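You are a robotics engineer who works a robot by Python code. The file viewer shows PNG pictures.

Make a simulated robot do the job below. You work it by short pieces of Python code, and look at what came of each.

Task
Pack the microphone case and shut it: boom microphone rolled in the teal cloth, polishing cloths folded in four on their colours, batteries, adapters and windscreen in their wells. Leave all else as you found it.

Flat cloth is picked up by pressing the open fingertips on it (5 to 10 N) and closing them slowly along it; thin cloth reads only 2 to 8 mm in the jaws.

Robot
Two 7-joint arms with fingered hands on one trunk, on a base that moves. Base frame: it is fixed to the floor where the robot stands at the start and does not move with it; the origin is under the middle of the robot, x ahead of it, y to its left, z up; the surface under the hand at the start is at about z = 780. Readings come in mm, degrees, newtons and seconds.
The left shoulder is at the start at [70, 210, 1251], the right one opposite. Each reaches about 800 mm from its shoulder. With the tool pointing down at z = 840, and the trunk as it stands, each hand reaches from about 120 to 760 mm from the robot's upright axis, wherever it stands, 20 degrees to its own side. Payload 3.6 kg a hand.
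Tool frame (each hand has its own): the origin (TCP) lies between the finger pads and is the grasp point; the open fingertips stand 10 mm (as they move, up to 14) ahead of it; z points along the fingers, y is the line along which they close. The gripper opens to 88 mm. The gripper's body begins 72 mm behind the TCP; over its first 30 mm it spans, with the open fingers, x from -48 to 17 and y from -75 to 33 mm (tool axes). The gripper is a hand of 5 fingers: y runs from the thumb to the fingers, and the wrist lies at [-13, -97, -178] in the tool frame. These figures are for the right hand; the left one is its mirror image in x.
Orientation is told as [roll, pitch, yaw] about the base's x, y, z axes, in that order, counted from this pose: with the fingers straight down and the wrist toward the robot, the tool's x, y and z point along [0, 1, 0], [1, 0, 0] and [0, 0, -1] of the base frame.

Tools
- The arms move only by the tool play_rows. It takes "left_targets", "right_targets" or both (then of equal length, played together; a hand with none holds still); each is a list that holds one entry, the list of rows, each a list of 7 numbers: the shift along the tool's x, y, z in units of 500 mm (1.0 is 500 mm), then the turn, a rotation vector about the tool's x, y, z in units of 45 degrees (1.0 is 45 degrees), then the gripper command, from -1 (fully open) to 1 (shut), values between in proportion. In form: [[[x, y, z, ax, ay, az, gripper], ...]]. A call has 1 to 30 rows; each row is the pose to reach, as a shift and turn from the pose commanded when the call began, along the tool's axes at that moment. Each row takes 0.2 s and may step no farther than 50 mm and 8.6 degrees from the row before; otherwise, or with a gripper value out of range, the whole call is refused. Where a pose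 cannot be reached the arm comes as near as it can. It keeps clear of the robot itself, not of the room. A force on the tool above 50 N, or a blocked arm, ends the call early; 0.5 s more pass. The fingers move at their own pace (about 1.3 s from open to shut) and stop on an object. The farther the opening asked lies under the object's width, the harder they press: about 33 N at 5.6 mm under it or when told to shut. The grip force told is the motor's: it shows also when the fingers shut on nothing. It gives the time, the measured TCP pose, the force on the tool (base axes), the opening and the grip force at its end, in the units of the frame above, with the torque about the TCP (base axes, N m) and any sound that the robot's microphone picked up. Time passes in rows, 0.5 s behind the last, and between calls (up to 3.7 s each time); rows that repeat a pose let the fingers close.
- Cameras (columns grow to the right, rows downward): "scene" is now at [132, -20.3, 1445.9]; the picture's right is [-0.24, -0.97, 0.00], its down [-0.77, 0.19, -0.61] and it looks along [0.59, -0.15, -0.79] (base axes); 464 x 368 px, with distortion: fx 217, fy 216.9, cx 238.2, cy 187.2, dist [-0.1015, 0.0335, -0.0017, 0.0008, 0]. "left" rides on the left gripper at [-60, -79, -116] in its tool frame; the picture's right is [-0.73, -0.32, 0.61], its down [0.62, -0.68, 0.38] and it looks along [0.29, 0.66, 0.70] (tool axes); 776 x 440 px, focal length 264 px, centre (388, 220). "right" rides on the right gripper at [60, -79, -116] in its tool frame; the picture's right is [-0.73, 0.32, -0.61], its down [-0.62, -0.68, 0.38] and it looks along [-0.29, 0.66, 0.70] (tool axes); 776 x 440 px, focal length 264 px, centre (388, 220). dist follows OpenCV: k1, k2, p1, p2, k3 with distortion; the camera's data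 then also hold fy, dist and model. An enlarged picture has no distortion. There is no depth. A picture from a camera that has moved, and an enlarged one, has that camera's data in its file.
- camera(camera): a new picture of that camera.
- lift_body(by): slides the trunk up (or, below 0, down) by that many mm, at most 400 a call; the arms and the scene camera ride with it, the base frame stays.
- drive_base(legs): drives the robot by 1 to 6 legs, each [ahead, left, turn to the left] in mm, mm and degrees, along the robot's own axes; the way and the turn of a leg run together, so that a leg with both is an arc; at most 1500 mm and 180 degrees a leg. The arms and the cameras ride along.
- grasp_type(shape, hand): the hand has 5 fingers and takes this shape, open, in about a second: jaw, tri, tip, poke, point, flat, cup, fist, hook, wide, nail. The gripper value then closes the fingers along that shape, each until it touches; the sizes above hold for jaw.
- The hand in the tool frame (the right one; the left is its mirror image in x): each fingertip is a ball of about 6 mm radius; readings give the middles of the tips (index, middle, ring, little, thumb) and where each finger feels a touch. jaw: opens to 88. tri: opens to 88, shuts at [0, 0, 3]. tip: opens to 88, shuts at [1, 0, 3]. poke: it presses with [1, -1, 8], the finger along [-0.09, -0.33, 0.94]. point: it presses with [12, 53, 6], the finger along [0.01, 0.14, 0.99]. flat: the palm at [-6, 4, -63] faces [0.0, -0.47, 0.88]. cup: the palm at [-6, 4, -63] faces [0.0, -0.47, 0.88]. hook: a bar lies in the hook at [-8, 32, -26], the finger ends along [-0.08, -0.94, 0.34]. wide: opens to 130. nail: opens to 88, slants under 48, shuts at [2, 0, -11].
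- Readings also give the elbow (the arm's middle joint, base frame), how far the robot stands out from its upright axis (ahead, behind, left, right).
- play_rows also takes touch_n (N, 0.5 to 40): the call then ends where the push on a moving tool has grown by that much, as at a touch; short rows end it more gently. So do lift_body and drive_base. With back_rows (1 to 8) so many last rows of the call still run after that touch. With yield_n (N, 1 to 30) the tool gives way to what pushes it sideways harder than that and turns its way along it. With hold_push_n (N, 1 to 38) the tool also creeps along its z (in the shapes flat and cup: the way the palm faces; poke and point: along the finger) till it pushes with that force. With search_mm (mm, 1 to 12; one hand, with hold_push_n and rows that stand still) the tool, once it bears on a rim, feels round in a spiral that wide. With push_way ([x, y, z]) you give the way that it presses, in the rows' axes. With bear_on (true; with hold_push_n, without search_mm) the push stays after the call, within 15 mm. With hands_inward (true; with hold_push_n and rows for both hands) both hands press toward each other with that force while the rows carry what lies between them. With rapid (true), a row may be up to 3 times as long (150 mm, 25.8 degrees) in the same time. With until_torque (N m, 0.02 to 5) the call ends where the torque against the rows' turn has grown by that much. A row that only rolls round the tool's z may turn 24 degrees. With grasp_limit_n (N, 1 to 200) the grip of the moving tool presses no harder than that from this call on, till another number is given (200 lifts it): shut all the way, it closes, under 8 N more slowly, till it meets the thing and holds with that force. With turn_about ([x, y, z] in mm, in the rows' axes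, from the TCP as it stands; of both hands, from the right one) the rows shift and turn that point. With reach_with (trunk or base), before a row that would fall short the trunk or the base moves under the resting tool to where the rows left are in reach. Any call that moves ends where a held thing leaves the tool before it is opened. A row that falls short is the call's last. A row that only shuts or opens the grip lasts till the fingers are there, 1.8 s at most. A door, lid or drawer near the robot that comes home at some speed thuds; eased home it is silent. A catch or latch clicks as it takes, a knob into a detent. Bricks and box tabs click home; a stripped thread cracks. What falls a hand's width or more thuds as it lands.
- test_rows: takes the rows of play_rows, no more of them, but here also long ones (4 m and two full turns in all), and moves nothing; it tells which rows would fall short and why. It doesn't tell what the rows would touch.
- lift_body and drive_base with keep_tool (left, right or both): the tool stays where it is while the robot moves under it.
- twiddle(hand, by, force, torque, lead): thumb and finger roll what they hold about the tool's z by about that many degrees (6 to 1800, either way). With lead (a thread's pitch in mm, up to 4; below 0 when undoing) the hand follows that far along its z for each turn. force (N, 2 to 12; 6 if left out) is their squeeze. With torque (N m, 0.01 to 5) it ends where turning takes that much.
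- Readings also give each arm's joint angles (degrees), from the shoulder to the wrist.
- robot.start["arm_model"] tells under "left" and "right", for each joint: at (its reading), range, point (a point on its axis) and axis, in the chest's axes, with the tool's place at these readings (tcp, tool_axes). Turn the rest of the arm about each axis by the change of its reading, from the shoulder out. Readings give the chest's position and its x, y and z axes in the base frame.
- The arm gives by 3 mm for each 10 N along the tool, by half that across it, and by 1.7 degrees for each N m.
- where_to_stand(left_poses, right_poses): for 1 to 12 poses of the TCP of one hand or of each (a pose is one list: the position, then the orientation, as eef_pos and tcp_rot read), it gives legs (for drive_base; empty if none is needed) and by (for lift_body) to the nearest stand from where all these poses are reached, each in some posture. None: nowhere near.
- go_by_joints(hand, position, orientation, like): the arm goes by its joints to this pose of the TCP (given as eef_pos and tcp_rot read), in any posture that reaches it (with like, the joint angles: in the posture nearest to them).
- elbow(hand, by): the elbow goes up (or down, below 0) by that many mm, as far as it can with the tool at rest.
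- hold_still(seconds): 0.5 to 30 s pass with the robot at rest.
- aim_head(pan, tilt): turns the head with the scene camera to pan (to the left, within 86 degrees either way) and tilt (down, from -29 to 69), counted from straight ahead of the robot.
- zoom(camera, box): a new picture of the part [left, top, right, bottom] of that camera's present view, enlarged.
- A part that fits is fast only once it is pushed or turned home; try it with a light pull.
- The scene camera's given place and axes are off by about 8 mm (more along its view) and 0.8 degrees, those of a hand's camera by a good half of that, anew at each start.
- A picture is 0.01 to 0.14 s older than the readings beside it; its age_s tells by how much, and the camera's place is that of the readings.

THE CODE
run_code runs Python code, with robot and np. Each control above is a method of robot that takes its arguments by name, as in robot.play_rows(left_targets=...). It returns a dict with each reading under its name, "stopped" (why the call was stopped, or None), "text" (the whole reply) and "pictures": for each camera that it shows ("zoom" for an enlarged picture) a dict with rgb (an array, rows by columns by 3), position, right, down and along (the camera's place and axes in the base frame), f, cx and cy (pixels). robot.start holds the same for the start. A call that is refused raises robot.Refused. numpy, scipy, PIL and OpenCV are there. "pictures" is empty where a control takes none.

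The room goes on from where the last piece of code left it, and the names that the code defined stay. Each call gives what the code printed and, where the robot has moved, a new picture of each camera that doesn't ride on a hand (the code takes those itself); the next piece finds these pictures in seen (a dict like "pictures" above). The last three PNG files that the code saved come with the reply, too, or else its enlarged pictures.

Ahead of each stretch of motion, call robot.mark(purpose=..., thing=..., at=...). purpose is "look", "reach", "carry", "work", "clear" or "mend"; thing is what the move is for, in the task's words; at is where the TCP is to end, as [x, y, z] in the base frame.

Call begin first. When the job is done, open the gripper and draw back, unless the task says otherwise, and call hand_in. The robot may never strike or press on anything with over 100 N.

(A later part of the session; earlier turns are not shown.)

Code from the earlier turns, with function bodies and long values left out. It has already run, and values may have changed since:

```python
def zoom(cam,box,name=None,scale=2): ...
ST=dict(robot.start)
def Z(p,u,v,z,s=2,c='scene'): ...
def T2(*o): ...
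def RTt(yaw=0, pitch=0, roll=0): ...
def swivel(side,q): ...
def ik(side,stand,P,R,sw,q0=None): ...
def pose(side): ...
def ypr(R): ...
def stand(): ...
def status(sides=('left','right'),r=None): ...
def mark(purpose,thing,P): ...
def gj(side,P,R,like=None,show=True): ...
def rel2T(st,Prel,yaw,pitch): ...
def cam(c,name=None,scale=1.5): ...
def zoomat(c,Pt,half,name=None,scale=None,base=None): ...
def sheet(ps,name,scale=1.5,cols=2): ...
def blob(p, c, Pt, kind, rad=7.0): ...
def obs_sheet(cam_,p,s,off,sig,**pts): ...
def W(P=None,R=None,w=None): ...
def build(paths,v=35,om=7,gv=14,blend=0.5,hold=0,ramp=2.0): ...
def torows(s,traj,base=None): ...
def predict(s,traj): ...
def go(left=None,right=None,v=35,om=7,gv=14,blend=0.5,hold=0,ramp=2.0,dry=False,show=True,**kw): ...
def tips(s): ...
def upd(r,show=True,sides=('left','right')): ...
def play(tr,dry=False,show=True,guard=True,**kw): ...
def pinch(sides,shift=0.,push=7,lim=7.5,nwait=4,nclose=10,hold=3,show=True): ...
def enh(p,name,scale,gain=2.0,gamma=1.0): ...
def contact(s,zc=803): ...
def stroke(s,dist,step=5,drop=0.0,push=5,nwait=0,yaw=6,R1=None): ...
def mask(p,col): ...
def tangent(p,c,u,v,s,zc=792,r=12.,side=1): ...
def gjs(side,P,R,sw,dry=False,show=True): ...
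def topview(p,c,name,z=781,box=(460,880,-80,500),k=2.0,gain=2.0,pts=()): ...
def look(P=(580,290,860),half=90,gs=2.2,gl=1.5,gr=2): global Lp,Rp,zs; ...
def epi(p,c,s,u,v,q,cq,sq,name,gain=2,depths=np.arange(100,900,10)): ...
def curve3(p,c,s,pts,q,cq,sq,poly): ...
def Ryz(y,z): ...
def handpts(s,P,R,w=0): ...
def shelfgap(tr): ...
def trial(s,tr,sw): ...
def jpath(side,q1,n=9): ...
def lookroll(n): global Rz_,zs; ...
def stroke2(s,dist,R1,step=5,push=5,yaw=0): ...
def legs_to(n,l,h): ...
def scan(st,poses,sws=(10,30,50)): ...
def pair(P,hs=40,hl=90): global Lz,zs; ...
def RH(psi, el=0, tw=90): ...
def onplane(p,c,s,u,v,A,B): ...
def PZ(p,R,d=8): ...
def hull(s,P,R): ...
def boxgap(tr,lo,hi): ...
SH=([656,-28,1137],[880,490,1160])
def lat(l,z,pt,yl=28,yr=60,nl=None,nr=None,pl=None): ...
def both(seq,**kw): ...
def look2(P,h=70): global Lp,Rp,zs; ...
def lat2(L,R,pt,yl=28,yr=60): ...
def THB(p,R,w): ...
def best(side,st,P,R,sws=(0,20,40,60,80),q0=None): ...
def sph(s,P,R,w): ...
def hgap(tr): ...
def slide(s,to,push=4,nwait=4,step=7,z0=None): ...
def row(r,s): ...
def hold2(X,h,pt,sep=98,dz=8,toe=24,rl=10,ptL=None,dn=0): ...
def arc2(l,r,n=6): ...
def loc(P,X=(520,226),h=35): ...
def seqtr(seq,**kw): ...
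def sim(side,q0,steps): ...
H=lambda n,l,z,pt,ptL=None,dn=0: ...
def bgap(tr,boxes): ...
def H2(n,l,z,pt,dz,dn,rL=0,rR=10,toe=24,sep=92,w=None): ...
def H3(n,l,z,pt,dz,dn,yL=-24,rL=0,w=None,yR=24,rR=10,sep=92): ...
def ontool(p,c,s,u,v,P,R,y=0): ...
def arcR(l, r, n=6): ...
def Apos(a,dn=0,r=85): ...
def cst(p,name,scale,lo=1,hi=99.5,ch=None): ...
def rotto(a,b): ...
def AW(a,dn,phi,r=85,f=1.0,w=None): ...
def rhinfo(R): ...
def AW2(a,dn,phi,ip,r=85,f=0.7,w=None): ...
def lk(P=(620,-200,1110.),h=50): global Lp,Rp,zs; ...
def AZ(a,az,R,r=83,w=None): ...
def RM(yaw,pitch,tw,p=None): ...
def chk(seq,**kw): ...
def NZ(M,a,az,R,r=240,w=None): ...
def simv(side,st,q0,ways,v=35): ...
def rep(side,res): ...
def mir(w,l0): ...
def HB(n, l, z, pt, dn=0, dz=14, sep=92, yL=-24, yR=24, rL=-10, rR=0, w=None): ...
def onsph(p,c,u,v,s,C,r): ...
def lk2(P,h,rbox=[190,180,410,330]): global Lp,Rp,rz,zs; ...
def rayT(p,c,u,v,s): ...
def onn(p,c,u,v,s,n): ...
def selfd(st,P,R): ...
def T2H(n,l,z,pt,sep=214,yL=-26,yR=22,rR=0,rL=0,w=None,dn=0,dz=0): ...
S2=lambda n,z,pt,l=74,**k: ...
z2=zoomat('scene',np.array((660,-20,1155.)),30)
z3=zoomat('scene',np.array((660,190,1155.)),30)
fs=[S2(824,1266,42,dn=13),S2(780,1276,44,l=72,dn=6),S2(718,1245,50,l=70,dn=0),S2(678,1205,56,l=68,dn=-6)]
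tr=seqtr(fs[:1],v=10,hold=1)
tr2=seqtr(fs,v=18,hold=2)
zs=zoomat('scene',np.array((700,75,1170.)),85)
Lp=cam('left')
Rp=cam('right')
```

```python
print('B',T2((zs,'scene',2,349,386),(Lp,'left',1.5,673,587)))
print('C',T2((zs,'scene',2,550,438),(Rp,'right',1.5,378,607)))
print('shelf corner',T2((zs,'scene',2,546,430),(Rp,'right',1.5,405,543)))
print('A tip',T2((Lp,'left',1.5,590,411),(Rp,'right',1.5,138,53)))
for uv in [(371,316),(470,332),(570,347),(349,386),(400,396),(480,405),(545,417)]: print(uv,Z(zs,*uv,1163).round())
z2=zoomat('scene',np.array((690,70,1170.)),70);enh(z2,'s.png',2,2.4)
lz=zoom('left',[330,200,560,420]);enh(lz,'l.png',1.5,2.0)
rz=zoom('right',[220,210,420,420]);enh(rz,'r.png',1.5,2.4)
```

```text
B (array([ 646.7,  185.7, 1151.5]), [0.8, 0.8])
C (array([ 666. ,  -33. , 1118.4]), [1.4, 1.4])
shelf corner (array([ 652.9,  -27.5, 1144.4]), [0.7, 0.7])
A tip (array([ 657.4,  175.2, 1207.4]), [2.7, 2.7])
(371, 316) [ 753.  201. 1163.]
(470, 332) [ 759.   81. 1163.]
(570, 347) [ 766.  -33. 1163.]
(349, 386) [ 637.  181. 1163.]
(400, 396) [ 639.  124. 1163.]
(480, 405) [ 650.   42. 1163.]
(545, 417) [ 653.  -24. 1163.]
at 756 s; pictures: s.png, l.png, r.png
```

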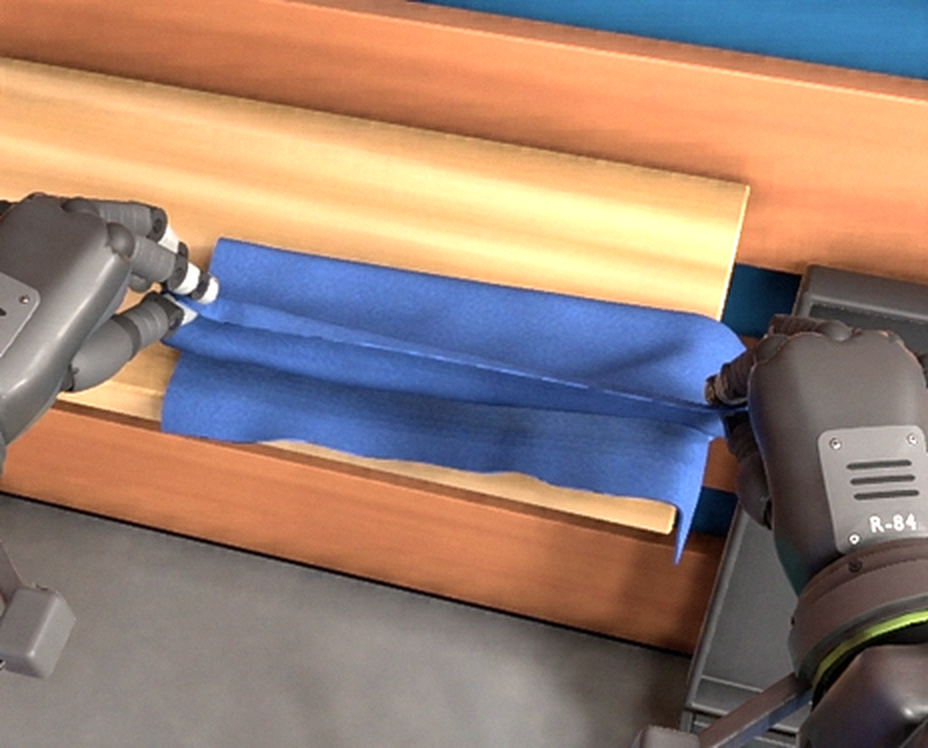

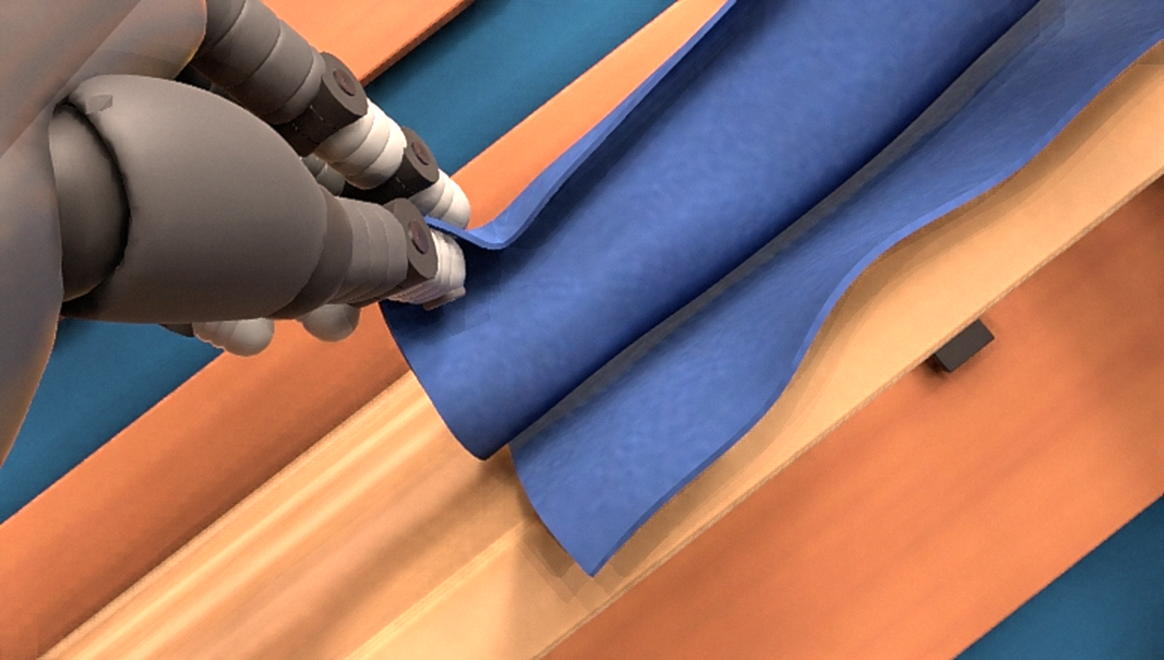

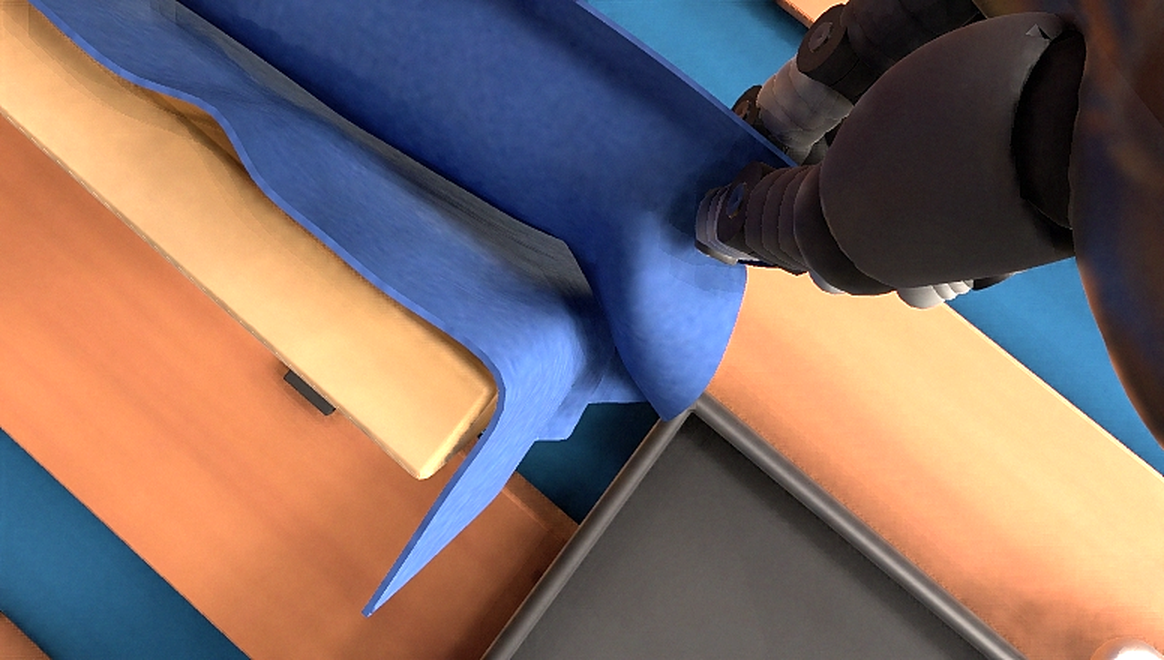

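```python
print('B',T2((z2,'scene',2,162,430),(lz,'left',1.5,593,575)))
print('bulge',T2((z2,'scene',2,165,342),(lz,'left',1.5,480,455)))
print('C',T2((z2,'scene',2,679,563),(rz,'right',1.5,368,615)))
print('shelf low corner',T2((z2,'scene',2,671,532),(rz,'right',1.5,423,478)))
for z in (1160,1170):
  print(z,[Z(z2,*uv,z).round().tolist() for uv in [(220,239),(450,280),(700,315),(162,430),(230,441),(380,458),(500,473),(600,490),(675,500),(60,400),(748,186)]])
seq=[S2(669,1190,57,l=66,dn=-16),S2(667,1177,58,l=65,dn=-22,dz=2)]
tr=chk(seq,v=12,hold=1)
```

```text
B (array([ 639.5,  184.1, 1154.5]), [0.6, 0.6])
bulge (array([ 680.1,  197.2, 1164.9]), [1.5, 1.5])
C (array([ 657.4,  -33.7, 1123.5]), [1.3, 1.3])
shelf low corner (array([ 655.6,  -27.6, 1143.1]), [1.3, 1.3])
1160 [[760.0, 204.0, 1160.0], [762.0, 93.0, 1160.0], [771.0, -19.0, 1160.0], [635.0, 182.0, 1160.0], [637.0, 153.0, 1160.0], [646.0, 91.0, 1160.0], [652.0, 42.0, 1160.0], [654.0, 2.0, 1160.0], [658.0, -27.0, 1160.0], [639.0, 230.0, 1160.0], [871.0, -27.0, 1160.0]]
1170 [[748.0, 199.0, 1170.0], [750.0, 90.0, 1170.0], [758.0, -20.0, 1170.0], [626.0, 177.0, 1170.0], [628.0, 148.0, 1170.0], [637.0, 88.0, 1170.0], [643.0, 41.0, 1170.0], [645.0, 1.0, 1170.0], [648.0, -27.0, 1170.0], [630.0, 224.0, 1170.0], [857.0, -27.0, 1170.0]]
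n 6 hgap (150, 2, (15, 15))
  left err 0.0 elb [ 186.  330. 1142.   43.] q [ -4.  36.  -9. 119.  14. -11.  21.] qmin [ -4.  36. -11. 119.  14. -17.  21.] qmax [  2.  38.  -9. 120.  17. -11.  23.]
  right err 0.0 elb [ 381. -404. 1184.   58.] q [ 36.  33. -68. 114. -46. -50.  87.] qmin [ 36.  33. -68. 114. -46. -53.  81.] qmax [ 41.  34. -68. 118. -36. -50.  87.]
at 756 s; pictures: none, as the robot has not moved
```

```python
def CU(uL,hL,uR,hR,pt,w=None,sep=214):
    nh=np.array([0.994,0.105]);lh=np.array([-0.105,0.994])
    a=np.array([639.7,170.5])+uL*nh; b=np.array([639.7,170.5])-sep*lh+uR*nh
    A=PZ((a[0],a[1],1160+hL),RTt(-17,pt,0),4);B=PZ((b[0],b[1],1160+hR),RTt(22,pt,0),4)
    return (A[0],A[1],w),(B[0],B[1],w)
seq=[CU(62,92,52,92,56),CU(108,114,102,114,54),CU(134,100,136,93,52)]
tr=chk(seq,v=22,hold=1)
print([ (s[0][0].round(),s[1][0].round()) for s in seq])
print(bgap(tr,[SH]))
```

```text
n 10 hgap (148, 4, (15, 15))
  left err 0.0 elb [ 320.  355. 1207.   49.] q [ 32.  41. -25. 102.  30. -24.  21.] qmin [  4.  39. -25. 102.  18. -26.  21.] qmax [ 32.  42. -11. 119.  30. -18.  24.]
  right err 0.0 elb [ 459. -364. 1253.   63.] q [ 58.  26. -66.  95. -15. -43.  74.] qmin [ 42.  26. -68.  95. -34. -53.  74.] qmax [ 58.  34. -65. 118. -15. -43.  80.]
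[(array([ 698.,  178., 1254.]), array([ 711.,  -38., 1254.])), (array([ 744.,  183., 1276.]), array([ 761.,  -33., 1276.])), (array([ 770.,  185., 1262.]), array([ 794.,  -29., 1255.]))]
{'left': (36.5, 0.0, 0.0, 4.0), 'right': (40.4, 0.0, 0.0, 4.0)}
at 756 s; pictures: none, as the robot has not moved
```

```python
mark('mend','blue polishing cloth',seq[-1][1][0])
play(tr)
lk((720,70,1190),80)
```

```text
t=758.0 L P [ 769.2  185.7 1263. ] ypr [-16.9  52.3  -0.1] w 0.0 gf 10.0 F [-0.2 -1.1  0.7] elb [ 317.  354. 1206.] sw 49 q [31, 41, -25, 102, 29, -24, 21]
 t=758.0 R P [ 793.6  -28.8 1256.5] ypr [22.5 52.1 -0.3] w 0.0 gf 9.9 F [ 0.1  1.1 -0.8] elb [ 462. -364. 1256.] sw 64 q [58, 27, -66, 96, -16, -43, 75]
at 758 s; pictures: scene, s.png, l.png, r.png
```

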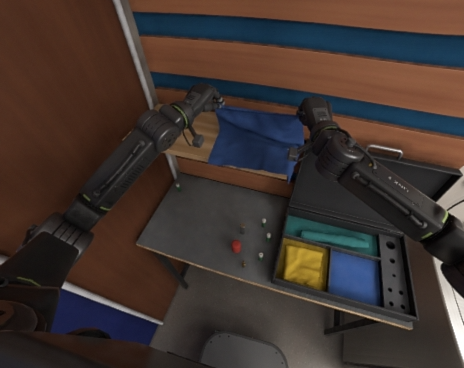

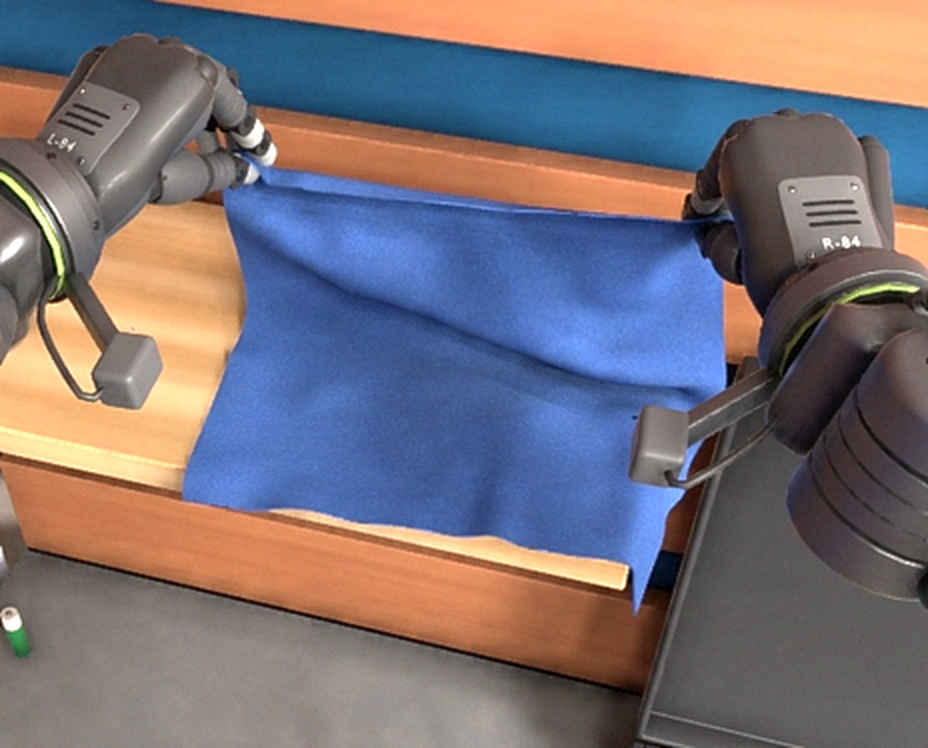

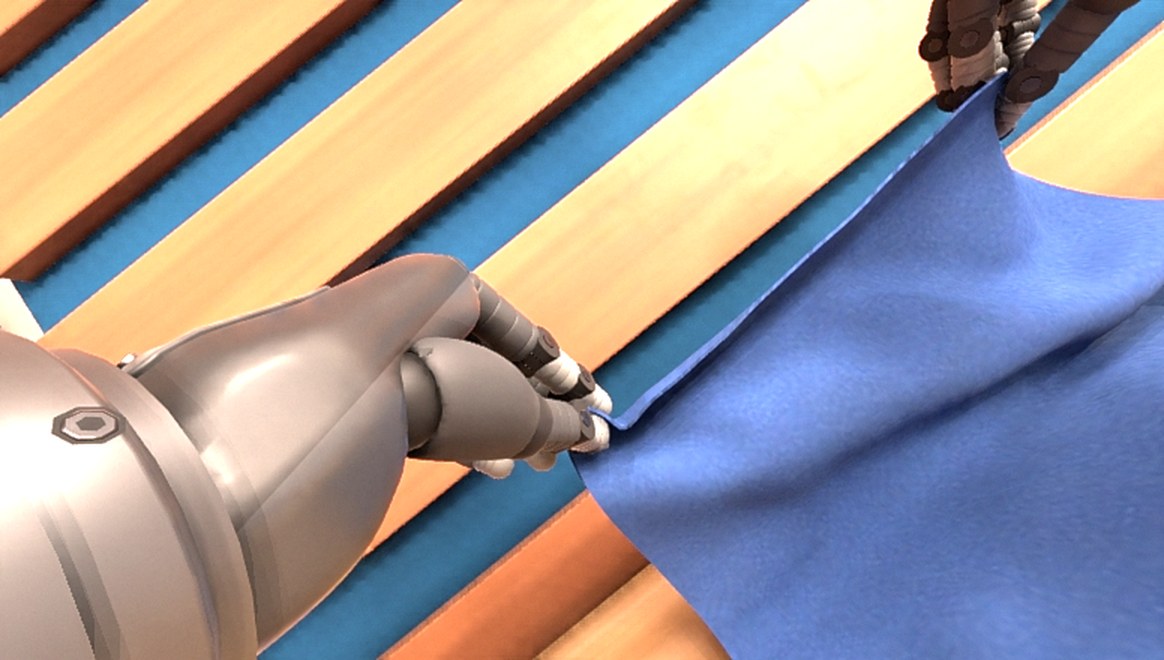

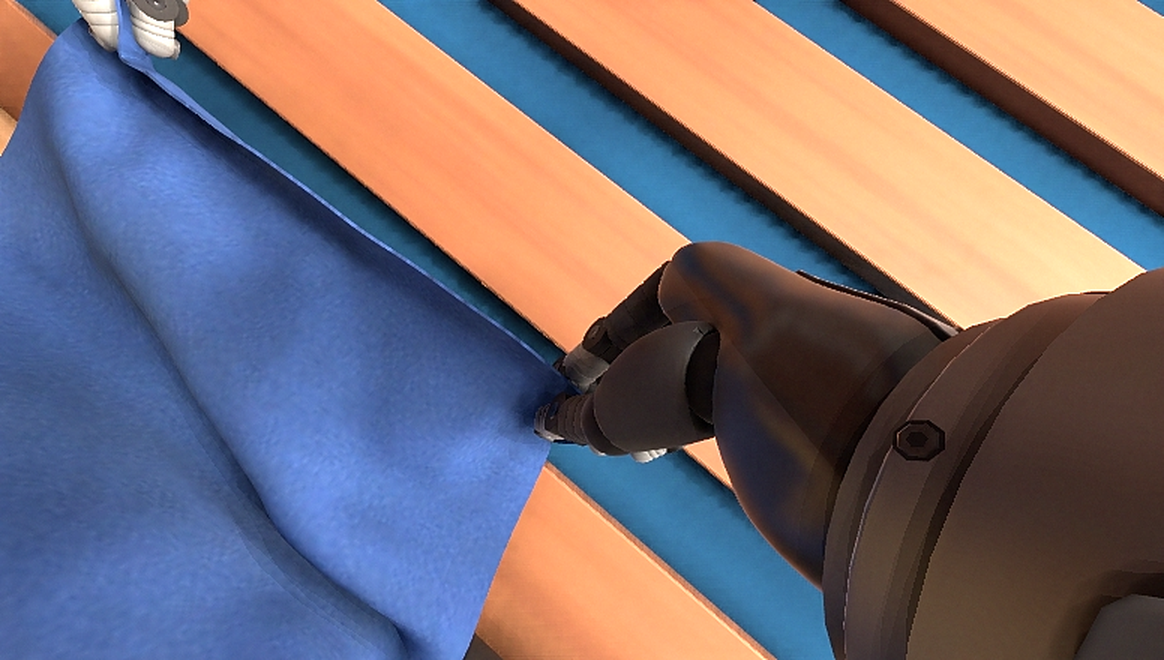

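```python
for z in (1160,1170):
  print(z,[Z(zs,*uv,z).round().tolist() for uv in [(183,498),(205,415),(228,355),(245,320),(350,295),(450,330),(550,370),(650,388),(722,390),(630,562)]])
topview(zs,'scene','t.png',z=1160,box=(620,880,-100,260),k=2.5,gain=2.4)
```

```text
1160 [[636.0, 183.0, 1160.0], [694.0, 195.0, 1160.0], [742.0, 201.0, 1160.0], [773.0, 203.0, 1160.0], [811.0, 154.0, 1160.0], [796.0, 93.0, 1160.0], [779.0, 34.0, 1160.0], [780.0, -18.0, 1160.0], [789.0, -54.0, 1160.0], [657.0, -28.0, 1160.0]]
1170 [[627.0, 178.0, 1170.0], [684.0, 189.0, 1170.0], [731.0, 195.0, 1170.0], [760.0, 197.0, 1170.0], [797.0, 150.0, 1170.0], [784.0, 90.0, 1170.0], [767.0, 33.0, 1170.0], [767.0, -18.0, 1170.0], [776.0, -53.0, 1170.0], [648.0, -28.0, 1170.0]]
at 758 s; pictures: t.png
```

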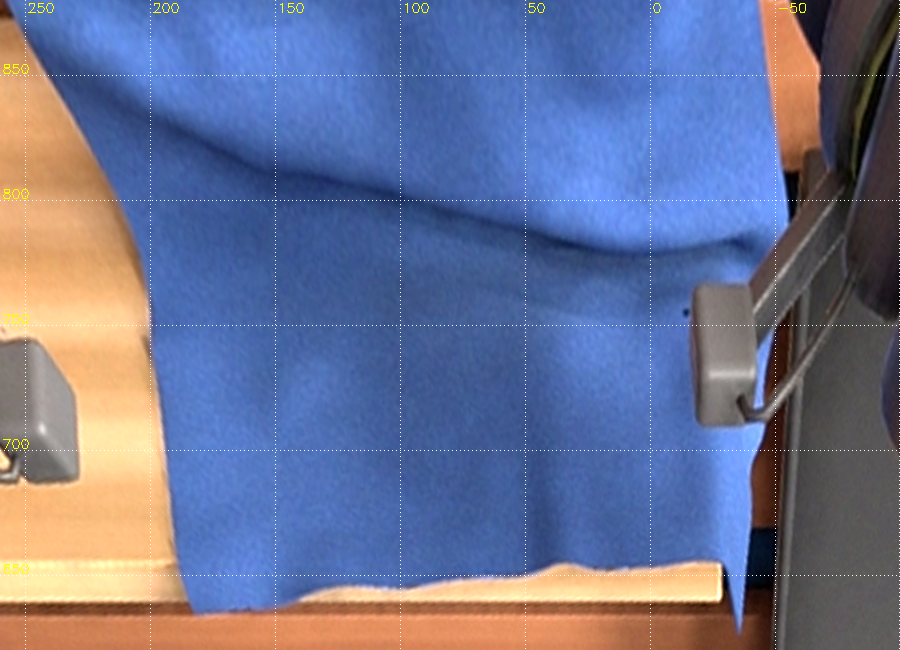

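```python
z2=zoomat('scene',np.array((740,185,1215.)),40);enh(z2,'s.png',2,2.6)
lz=zoom('left',[330,230,560,440]);enh(lz,'l.png',1.5,2.0)
rz=zoom('right',[0,0,160,140]);enh(rz,'r.png',1.5,2.4)
```

```text
at 758 s; pictures: s.png, l.png, r.png
```

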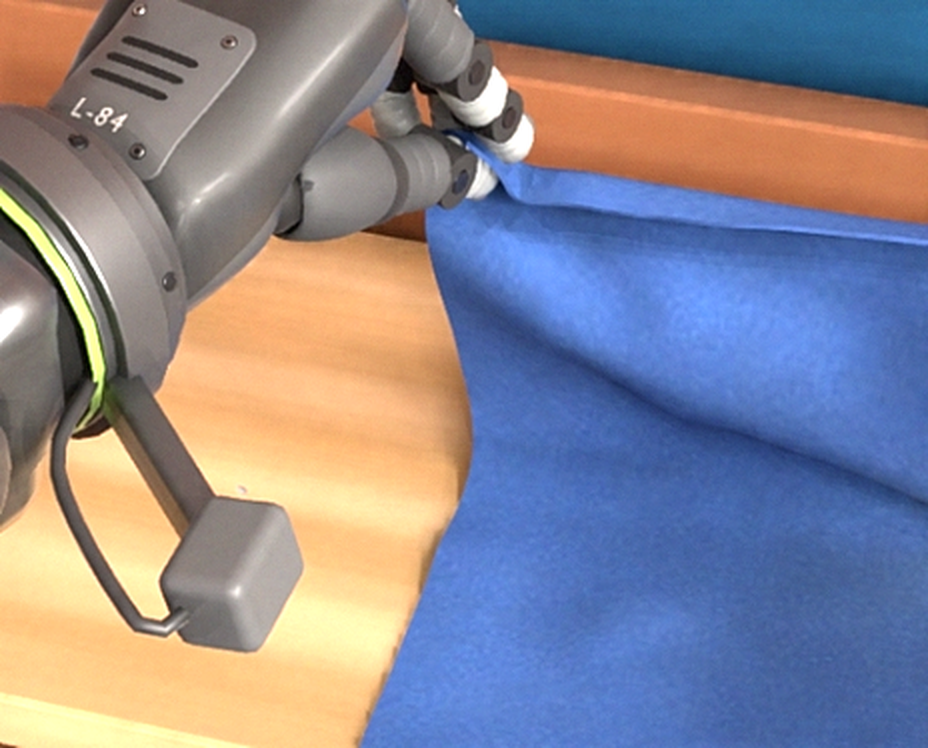

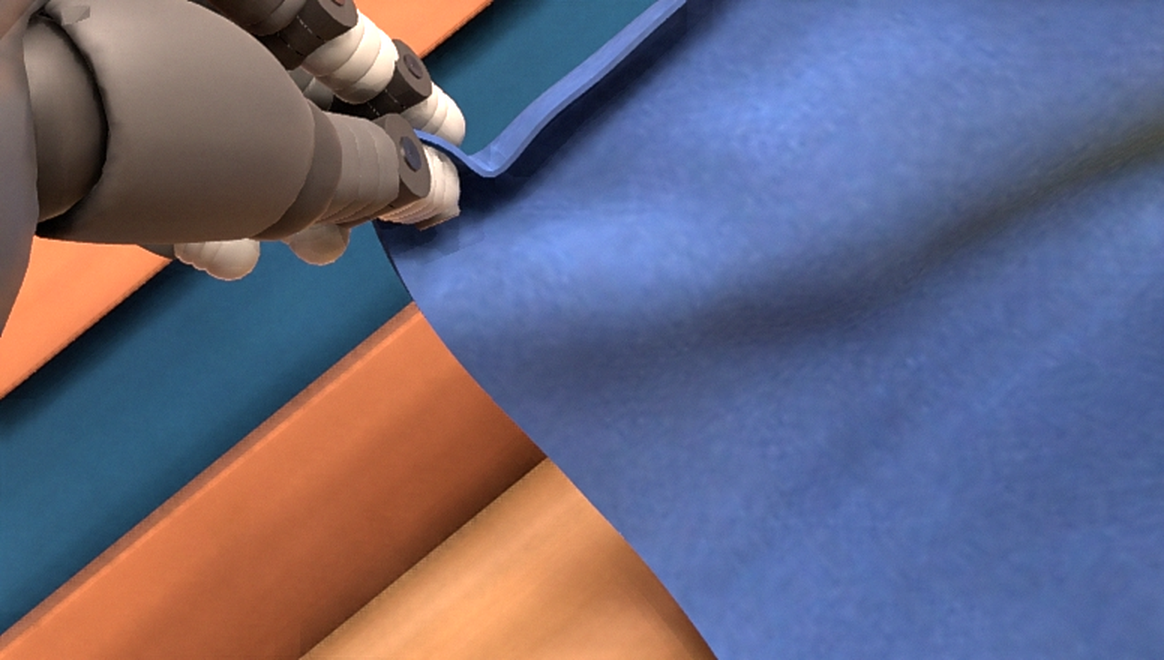

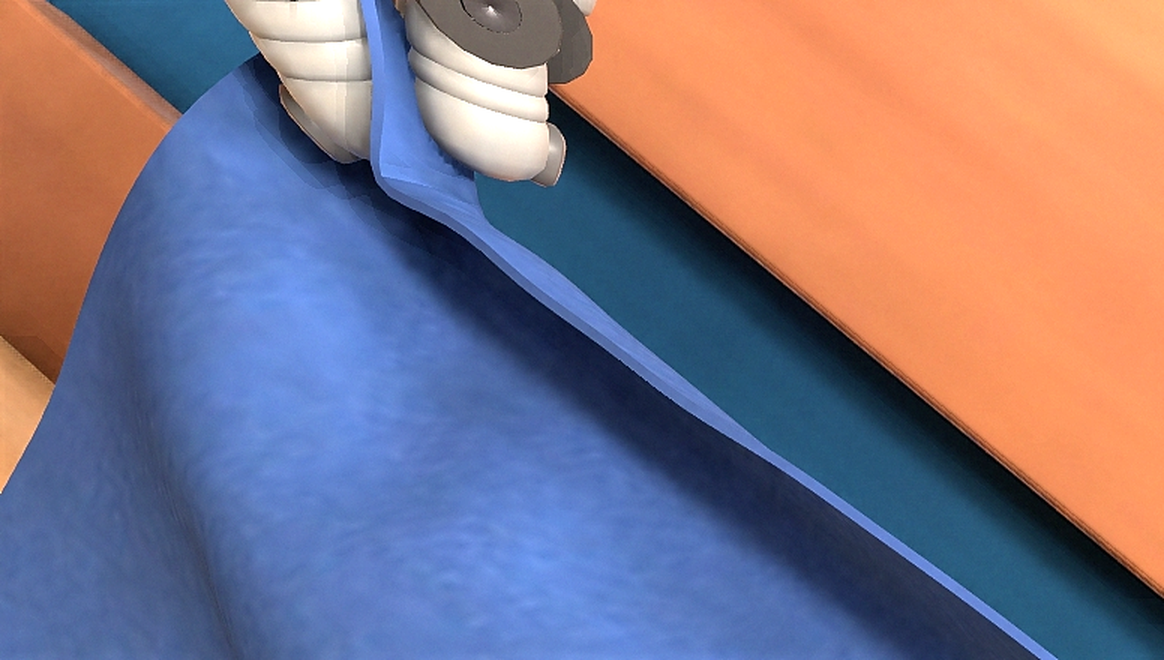

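```python
print(curve3(Rp,'right',1.5,[(548,455),(530,497),(510,548),(490,600),(472,648)],Lp,'left',1.5,[(1000,140),(1008,165),(1060,182),(1110,193),(1164,198)]).round())
print(curve3(Rp,'right',1.5,[(70,200),(130,310),(200,420),(270,520),(340,585),(405,645)],zs,'scene',2,[(235,228),(290,265),(350,295),(450,330),(550,370),(600,382),(650,388),(700,388)]).round())
print(curve3(Lp,'left',1.5,[(572,457),(590,495),(650,563),(728,660)],zs,'scene',2,[(224,197),(230,230),(243,270),(246,300),(245,320),(228,355)]).round())
rz=zoom('right',[180,300,400,440]);enh(rz,'r.png',1.5,2.4)
```

```text
[[ 807.  -33. 1235.    0.]
 [ 812.  -39. 1216.    0.]
 [ 806.  -45. 1198.    0.]
 [ 797.  -50. 1183.    0.]
 [ 794.  -54. 1174.    9.]]
[[ 657.   -1. 1258.    0.]
 [ 664.   -0. 1252.    0.]
 [ 679.    1. 1240.    0.]
 [ 714.    2. 1211.    0.]
 [ 730.  -14. 1200.    0.]
 [ 777.  -35. 1166.    0.]]
[[ 743.  195. 1254.    3.]
 [ 767.  205. 1237.    0.]
 [ 775.  204. 1203.    0.]
 [ 776.  204. 1159.    0.]]
at 758 s; pictures: r.png
```

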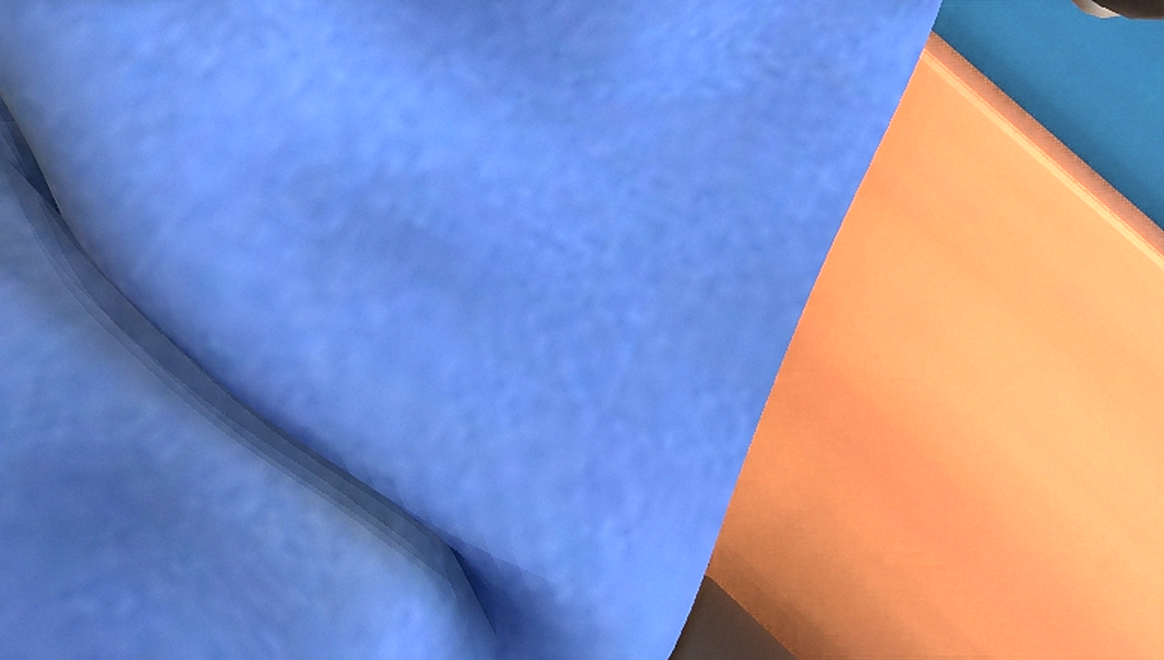

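```python
seq=[CU(122,85,128,72,54),CU(85,72,92,62,56),CU(48,46,54,42,57),CU(30,28,36,26,58)]
tr=chk(seq,v=16,hold=1)
mark('work','blue polishing cloth',seq[-1][1][0])
play(tr)
lk((700,70,1170),70)
topview(zs,'scene','s.png',z=1162,box=(610,830,-100,260),k=2.5,gain=2.4)
```

```text
n 12 hgap (148, 7, (15, 15))
  left err 0.0 elb [ 200.  332. 1146.   43.] q [ -0.  36. -10. 118.  15. -12.  21.] qmin [ -0.  36. -24. 103.  15. -24.  21.] qmax [ 30.  41. -10. 118.  29. -12.  22.]
  right err 0.0 elb [ 388. -396. 1187.   58.] q [ 38.  32. -66. 112. -43. -48.  85.] qmin [ 38.  27. -66.  96. -43. -48.  75.] qmax [ 57.  32. -65. 112. -17. -42.  85.]
 t=760.7 L P [ 665.9  174.7 1189.8] ypr [-16.9  57.7   0.1] w 0.0 gf 10.1 F [ 0.1 -0.3  0.4] elb [ 200.  331. 1144.] sw 43 q [0, 36, -10, 118, 16, -12, 20]
 t=760.7 R P [ 695.6  -40.1 1188.6] ypr [22.  57.8 -0.4] w 0.0 gf 9.9 F [ 0.4  0.9 -0.6] elb [ 389. -391. 1185.] sw 56 q [37, 31, -65, 111, -43, -48, 84]
at 761 s; pictures: scene, l.png, r.png, s.png
```

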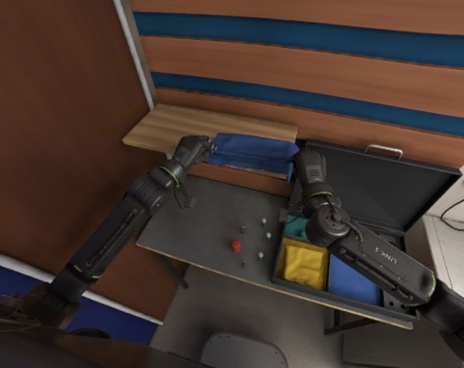

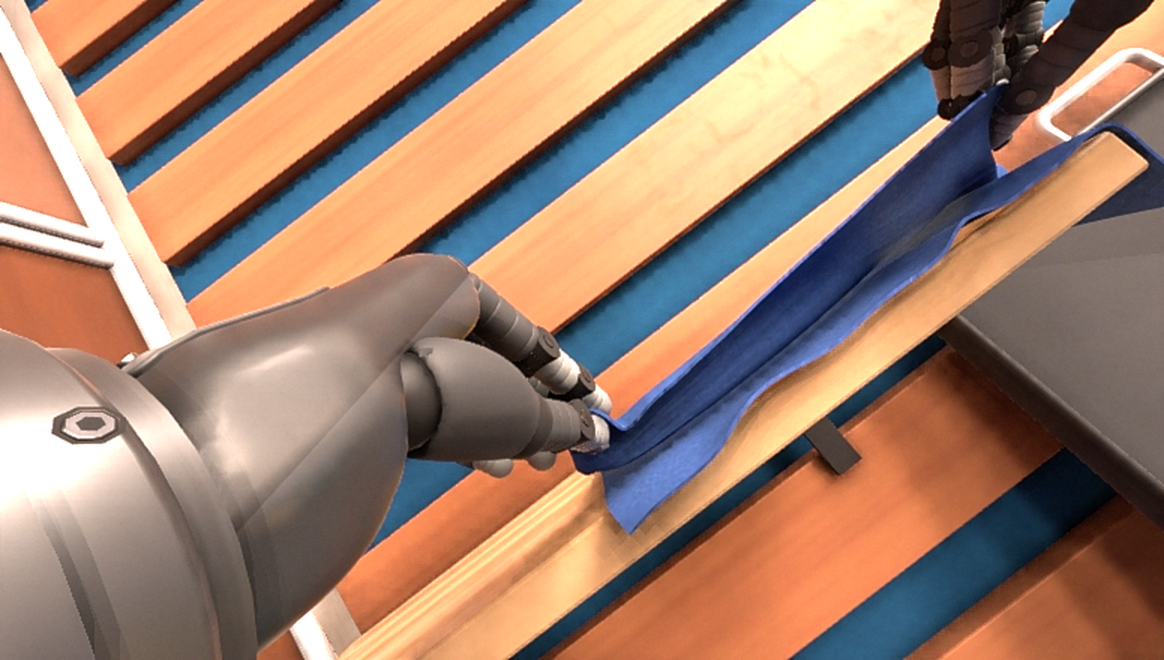

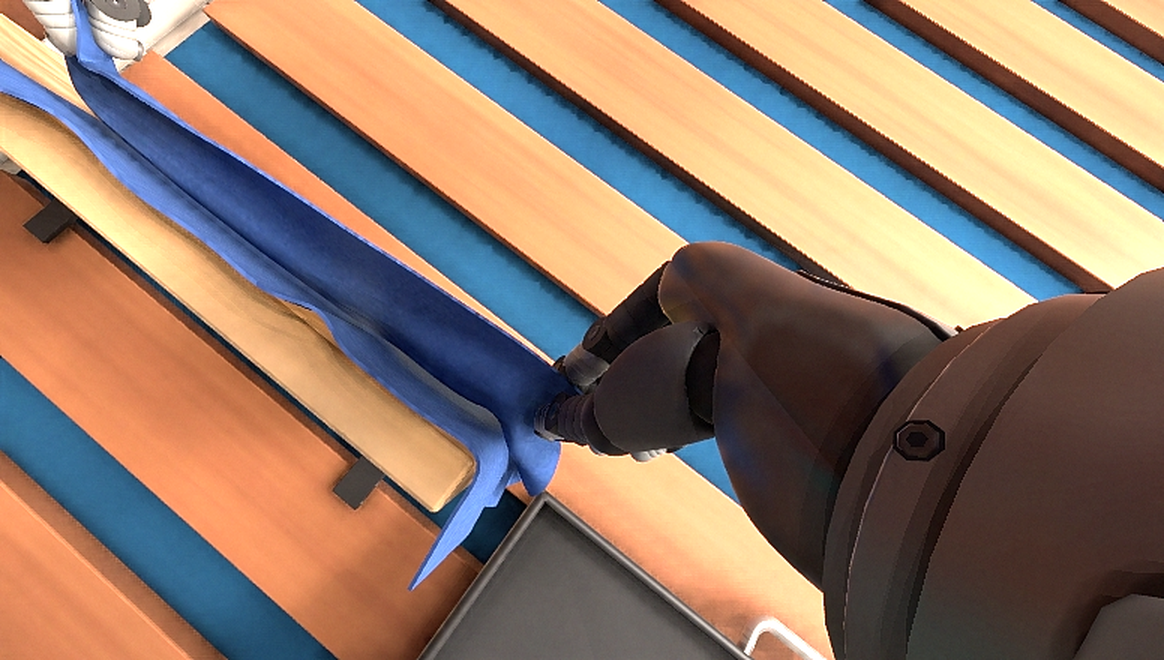

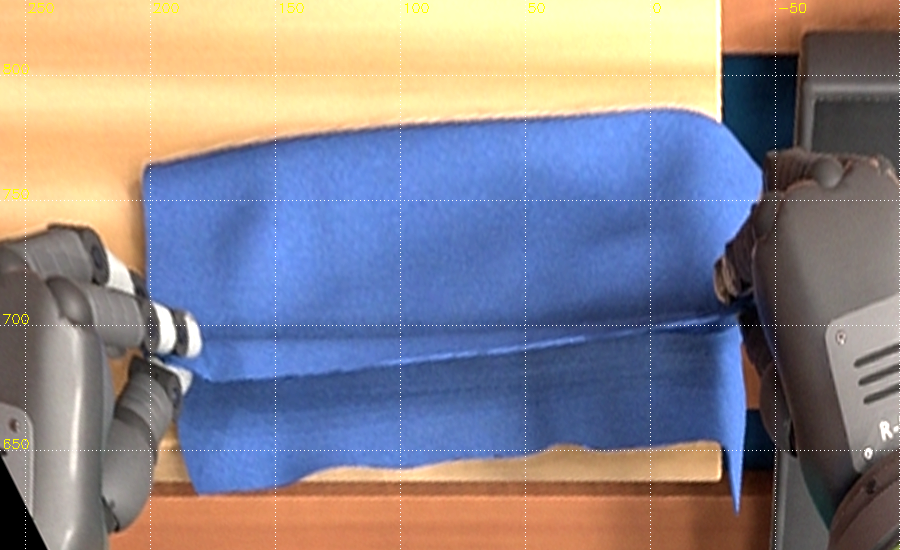

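```python
seq=[CU(15,18,22,13,58)]
tr=chk(seq,v=8,hold=1)
mark('work','blue polishing cloth',seq[-1][1][0])
play(tr)
lk((690,70,1170),70)
topview(zs,'scene','s.png',z=1164,box=(610,830,-100,260),k=2.5,gain=2.4)
```

```text
n 6 hgap (148, 0, (15, 15))
  left err 0.0 elb [ 185.  329. 1142.   43.] q [ -4.  36.  -9. 119.  15. -11.  20.] qmin [ -4.  36. -10. 118.  15. -13.  20.] qmax [ -0.  36.  -9. 119.  16. -11.  21.]
  right err 0.0 elb [ 376. -397. 1176.   56.] q [ 34.  32. -65. 112. -46. -48.  85.] qmin [ 34.  31. -65. 111. -46. -48.  84.] qmax [ 37.  32. -65. 112. -43. -48.  85.]
 t=762.3 L P [ 650.9  172.3 1179.8] ypr [-16.6  58.4  -0.2] w 0.0 gf 10.5 F [-0.  -0.5 -0.9] elb [ 185.  329. 1138.] sw 43 q [-4, 35, -9, 119, 15, -10, 20]
 t=762.3 R P [ 680.8  -42.  1173.8] ypr [22.  58.2  0.2] w 0.0 gf 9.9 F [-0.2 -0.4  0.8] elb [ 377. -396. 1178.] sw 56 q [35, 32, -66, 112, -47, -48, 87]
at 763 s; pictures: scene, l.png, r.png, s.png
```

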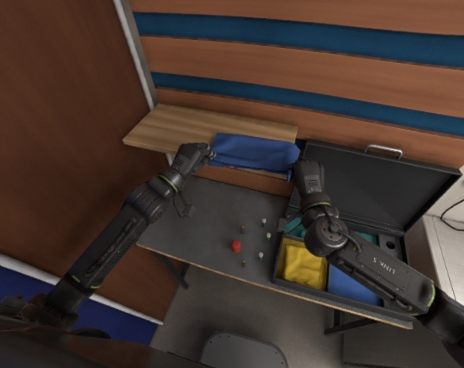

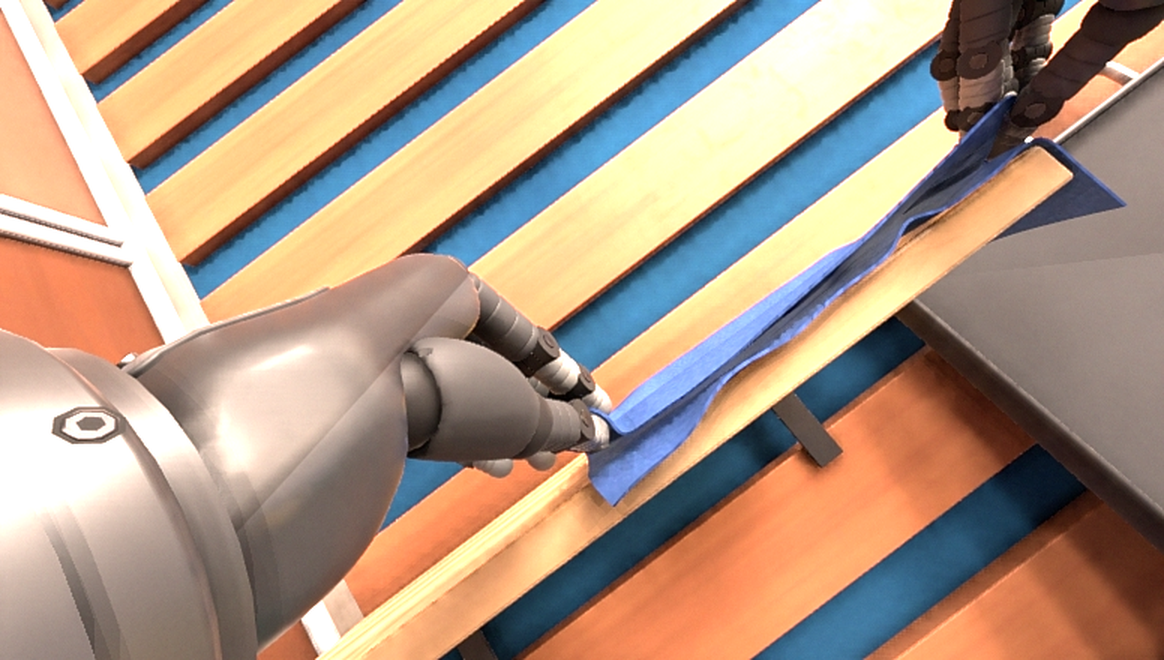

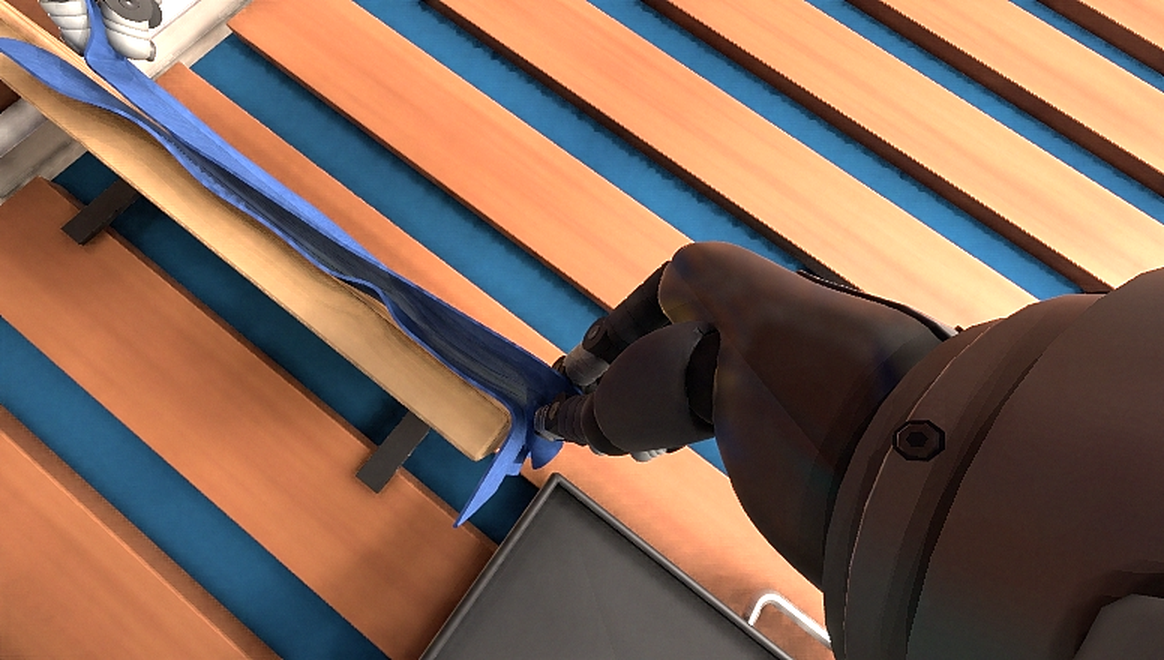

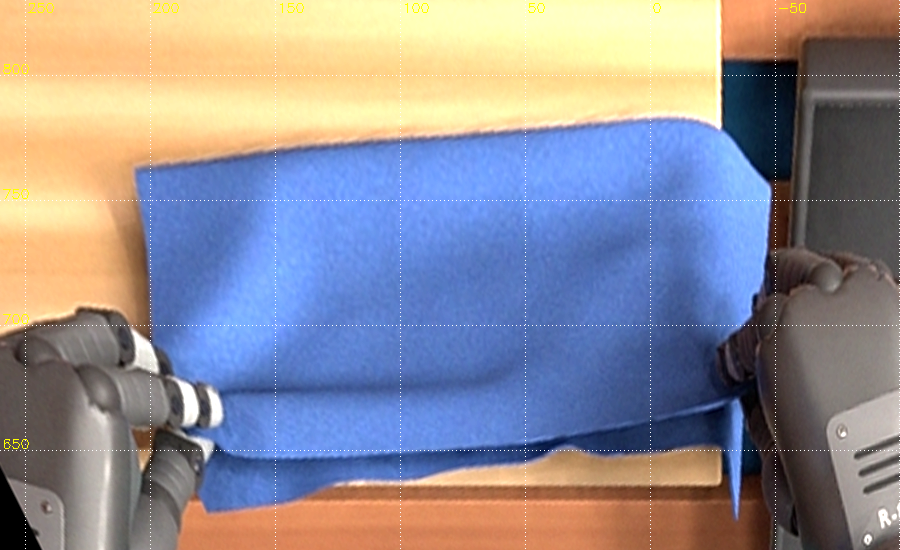

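```python
PL,RL=pose('left');PR,RR=pose('right')
l=[W(PL+[0,0,3],RL,14),W(PL+[-16,14,5],RL,16),W(PL+[-45,30,14],RL,24)]
r=[W(PR+[0,0,2],RR,14),W(PR+[-8,-20,0],RR,16),W(PR+[-35,-50,12],RR,24)]
tr=build({'left':l,'right':r},v=14,gv=8,hold=0)
tr=chk(tr)
print(bgap(tr,[SH]))
print([(np.round(p[0]-PL).tolist(),round(p[2])) for p in tr['left']])
print({k:v for k,v in ST.items() if 'stand' in k or 'out' in k})
```

```text
n 9 hgap (148, 0, (15, 15))
  left err 0.0 elb [ 137.  352. 1164.   51.] q [-16.  41.   1. 126.  17.  -8.  23.] qmin [-16.  35.  -9. 119.  15. -11.  20.] qmax [ -4.  41.   1. 126.  17.  -8.  23.]
  right err 0.0 elb [ 347. -450. 1195.   62.] q [ 31.  43. -65. 123. -47. -49.  88.] qmin [ 31.  32. -66. 112. -47. -49.  87.] qmax [ 35.  43. -65. 123. -47. -48.  88.]
{'left': (5.7, 1.0, 0.0, 4.0), 'right': (7.4, 0.0, 0.0, 4.0)}
[([-0.0, 0.0, 0.0], 2), ([-0.0, 0.0, 2.0], 7), ([-2.0, 2.0, 3.0], 14), ([-10.0, 9.0, 4.0], 15), ([-19.0, 15.0, 6.0], 17), ([-28.0, 20.0, 9.0], 19), ([-36.0, 25.0, 11.0], 22), ([-42.0, 29.0, 13.0], 23), ([-45.0, 30.0, 14.0], 24)]
{'stands out': [573.0, 267.0, 457.0, 420.0], "left joints allow a turn about the tool's z of": [260.0, -40.0], "right joints allow a turn about the tool's z of": [80.0, -130.0], 'right hand out of reach, approached as far as the arm can': 'row 10 (row 10: joint 7 at its end (1 is at the shoulder); short by 13.0 mm and 7.0 degrees)'}
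at 763 s; pictures: none, as the robot has not moved
```

```python
for s in tr: tr[s]=tr[s][:3]+[tr[s][2]]+tr[s][3:]
mark('clear','blue polishing cloth',r[-1][0])
play(tr)
lk((690,70,1170),70)
topview(zs,'scene','s.png',z=1164,box=(610,830,-100,260),k=2.5,gain=2.4)
```

```text
t=765.7 L P [ 606.3  201.6 1194.6] ypr [-17.1  58.1  -0.3] w 24.9 gf 0.1 F [-0.   0.1 -0.2] elb [ 135.  356. 1167.] sw 52 q [-16, 42, 0, 126, 18, -7, 23]
 t=765.7 R P [ 644.8  -89.8 1185.3] ypr [22.  58.2  0.2] w 24.1 gf 0.1 F [ 0.3 -1.3  0.2] elb [ 351. -448. 1193.] sw 62 q [31, 43, -65, 124, -47, -49, 88]
at 766 s; pictures: scene, l.png, r.png, s.png
```

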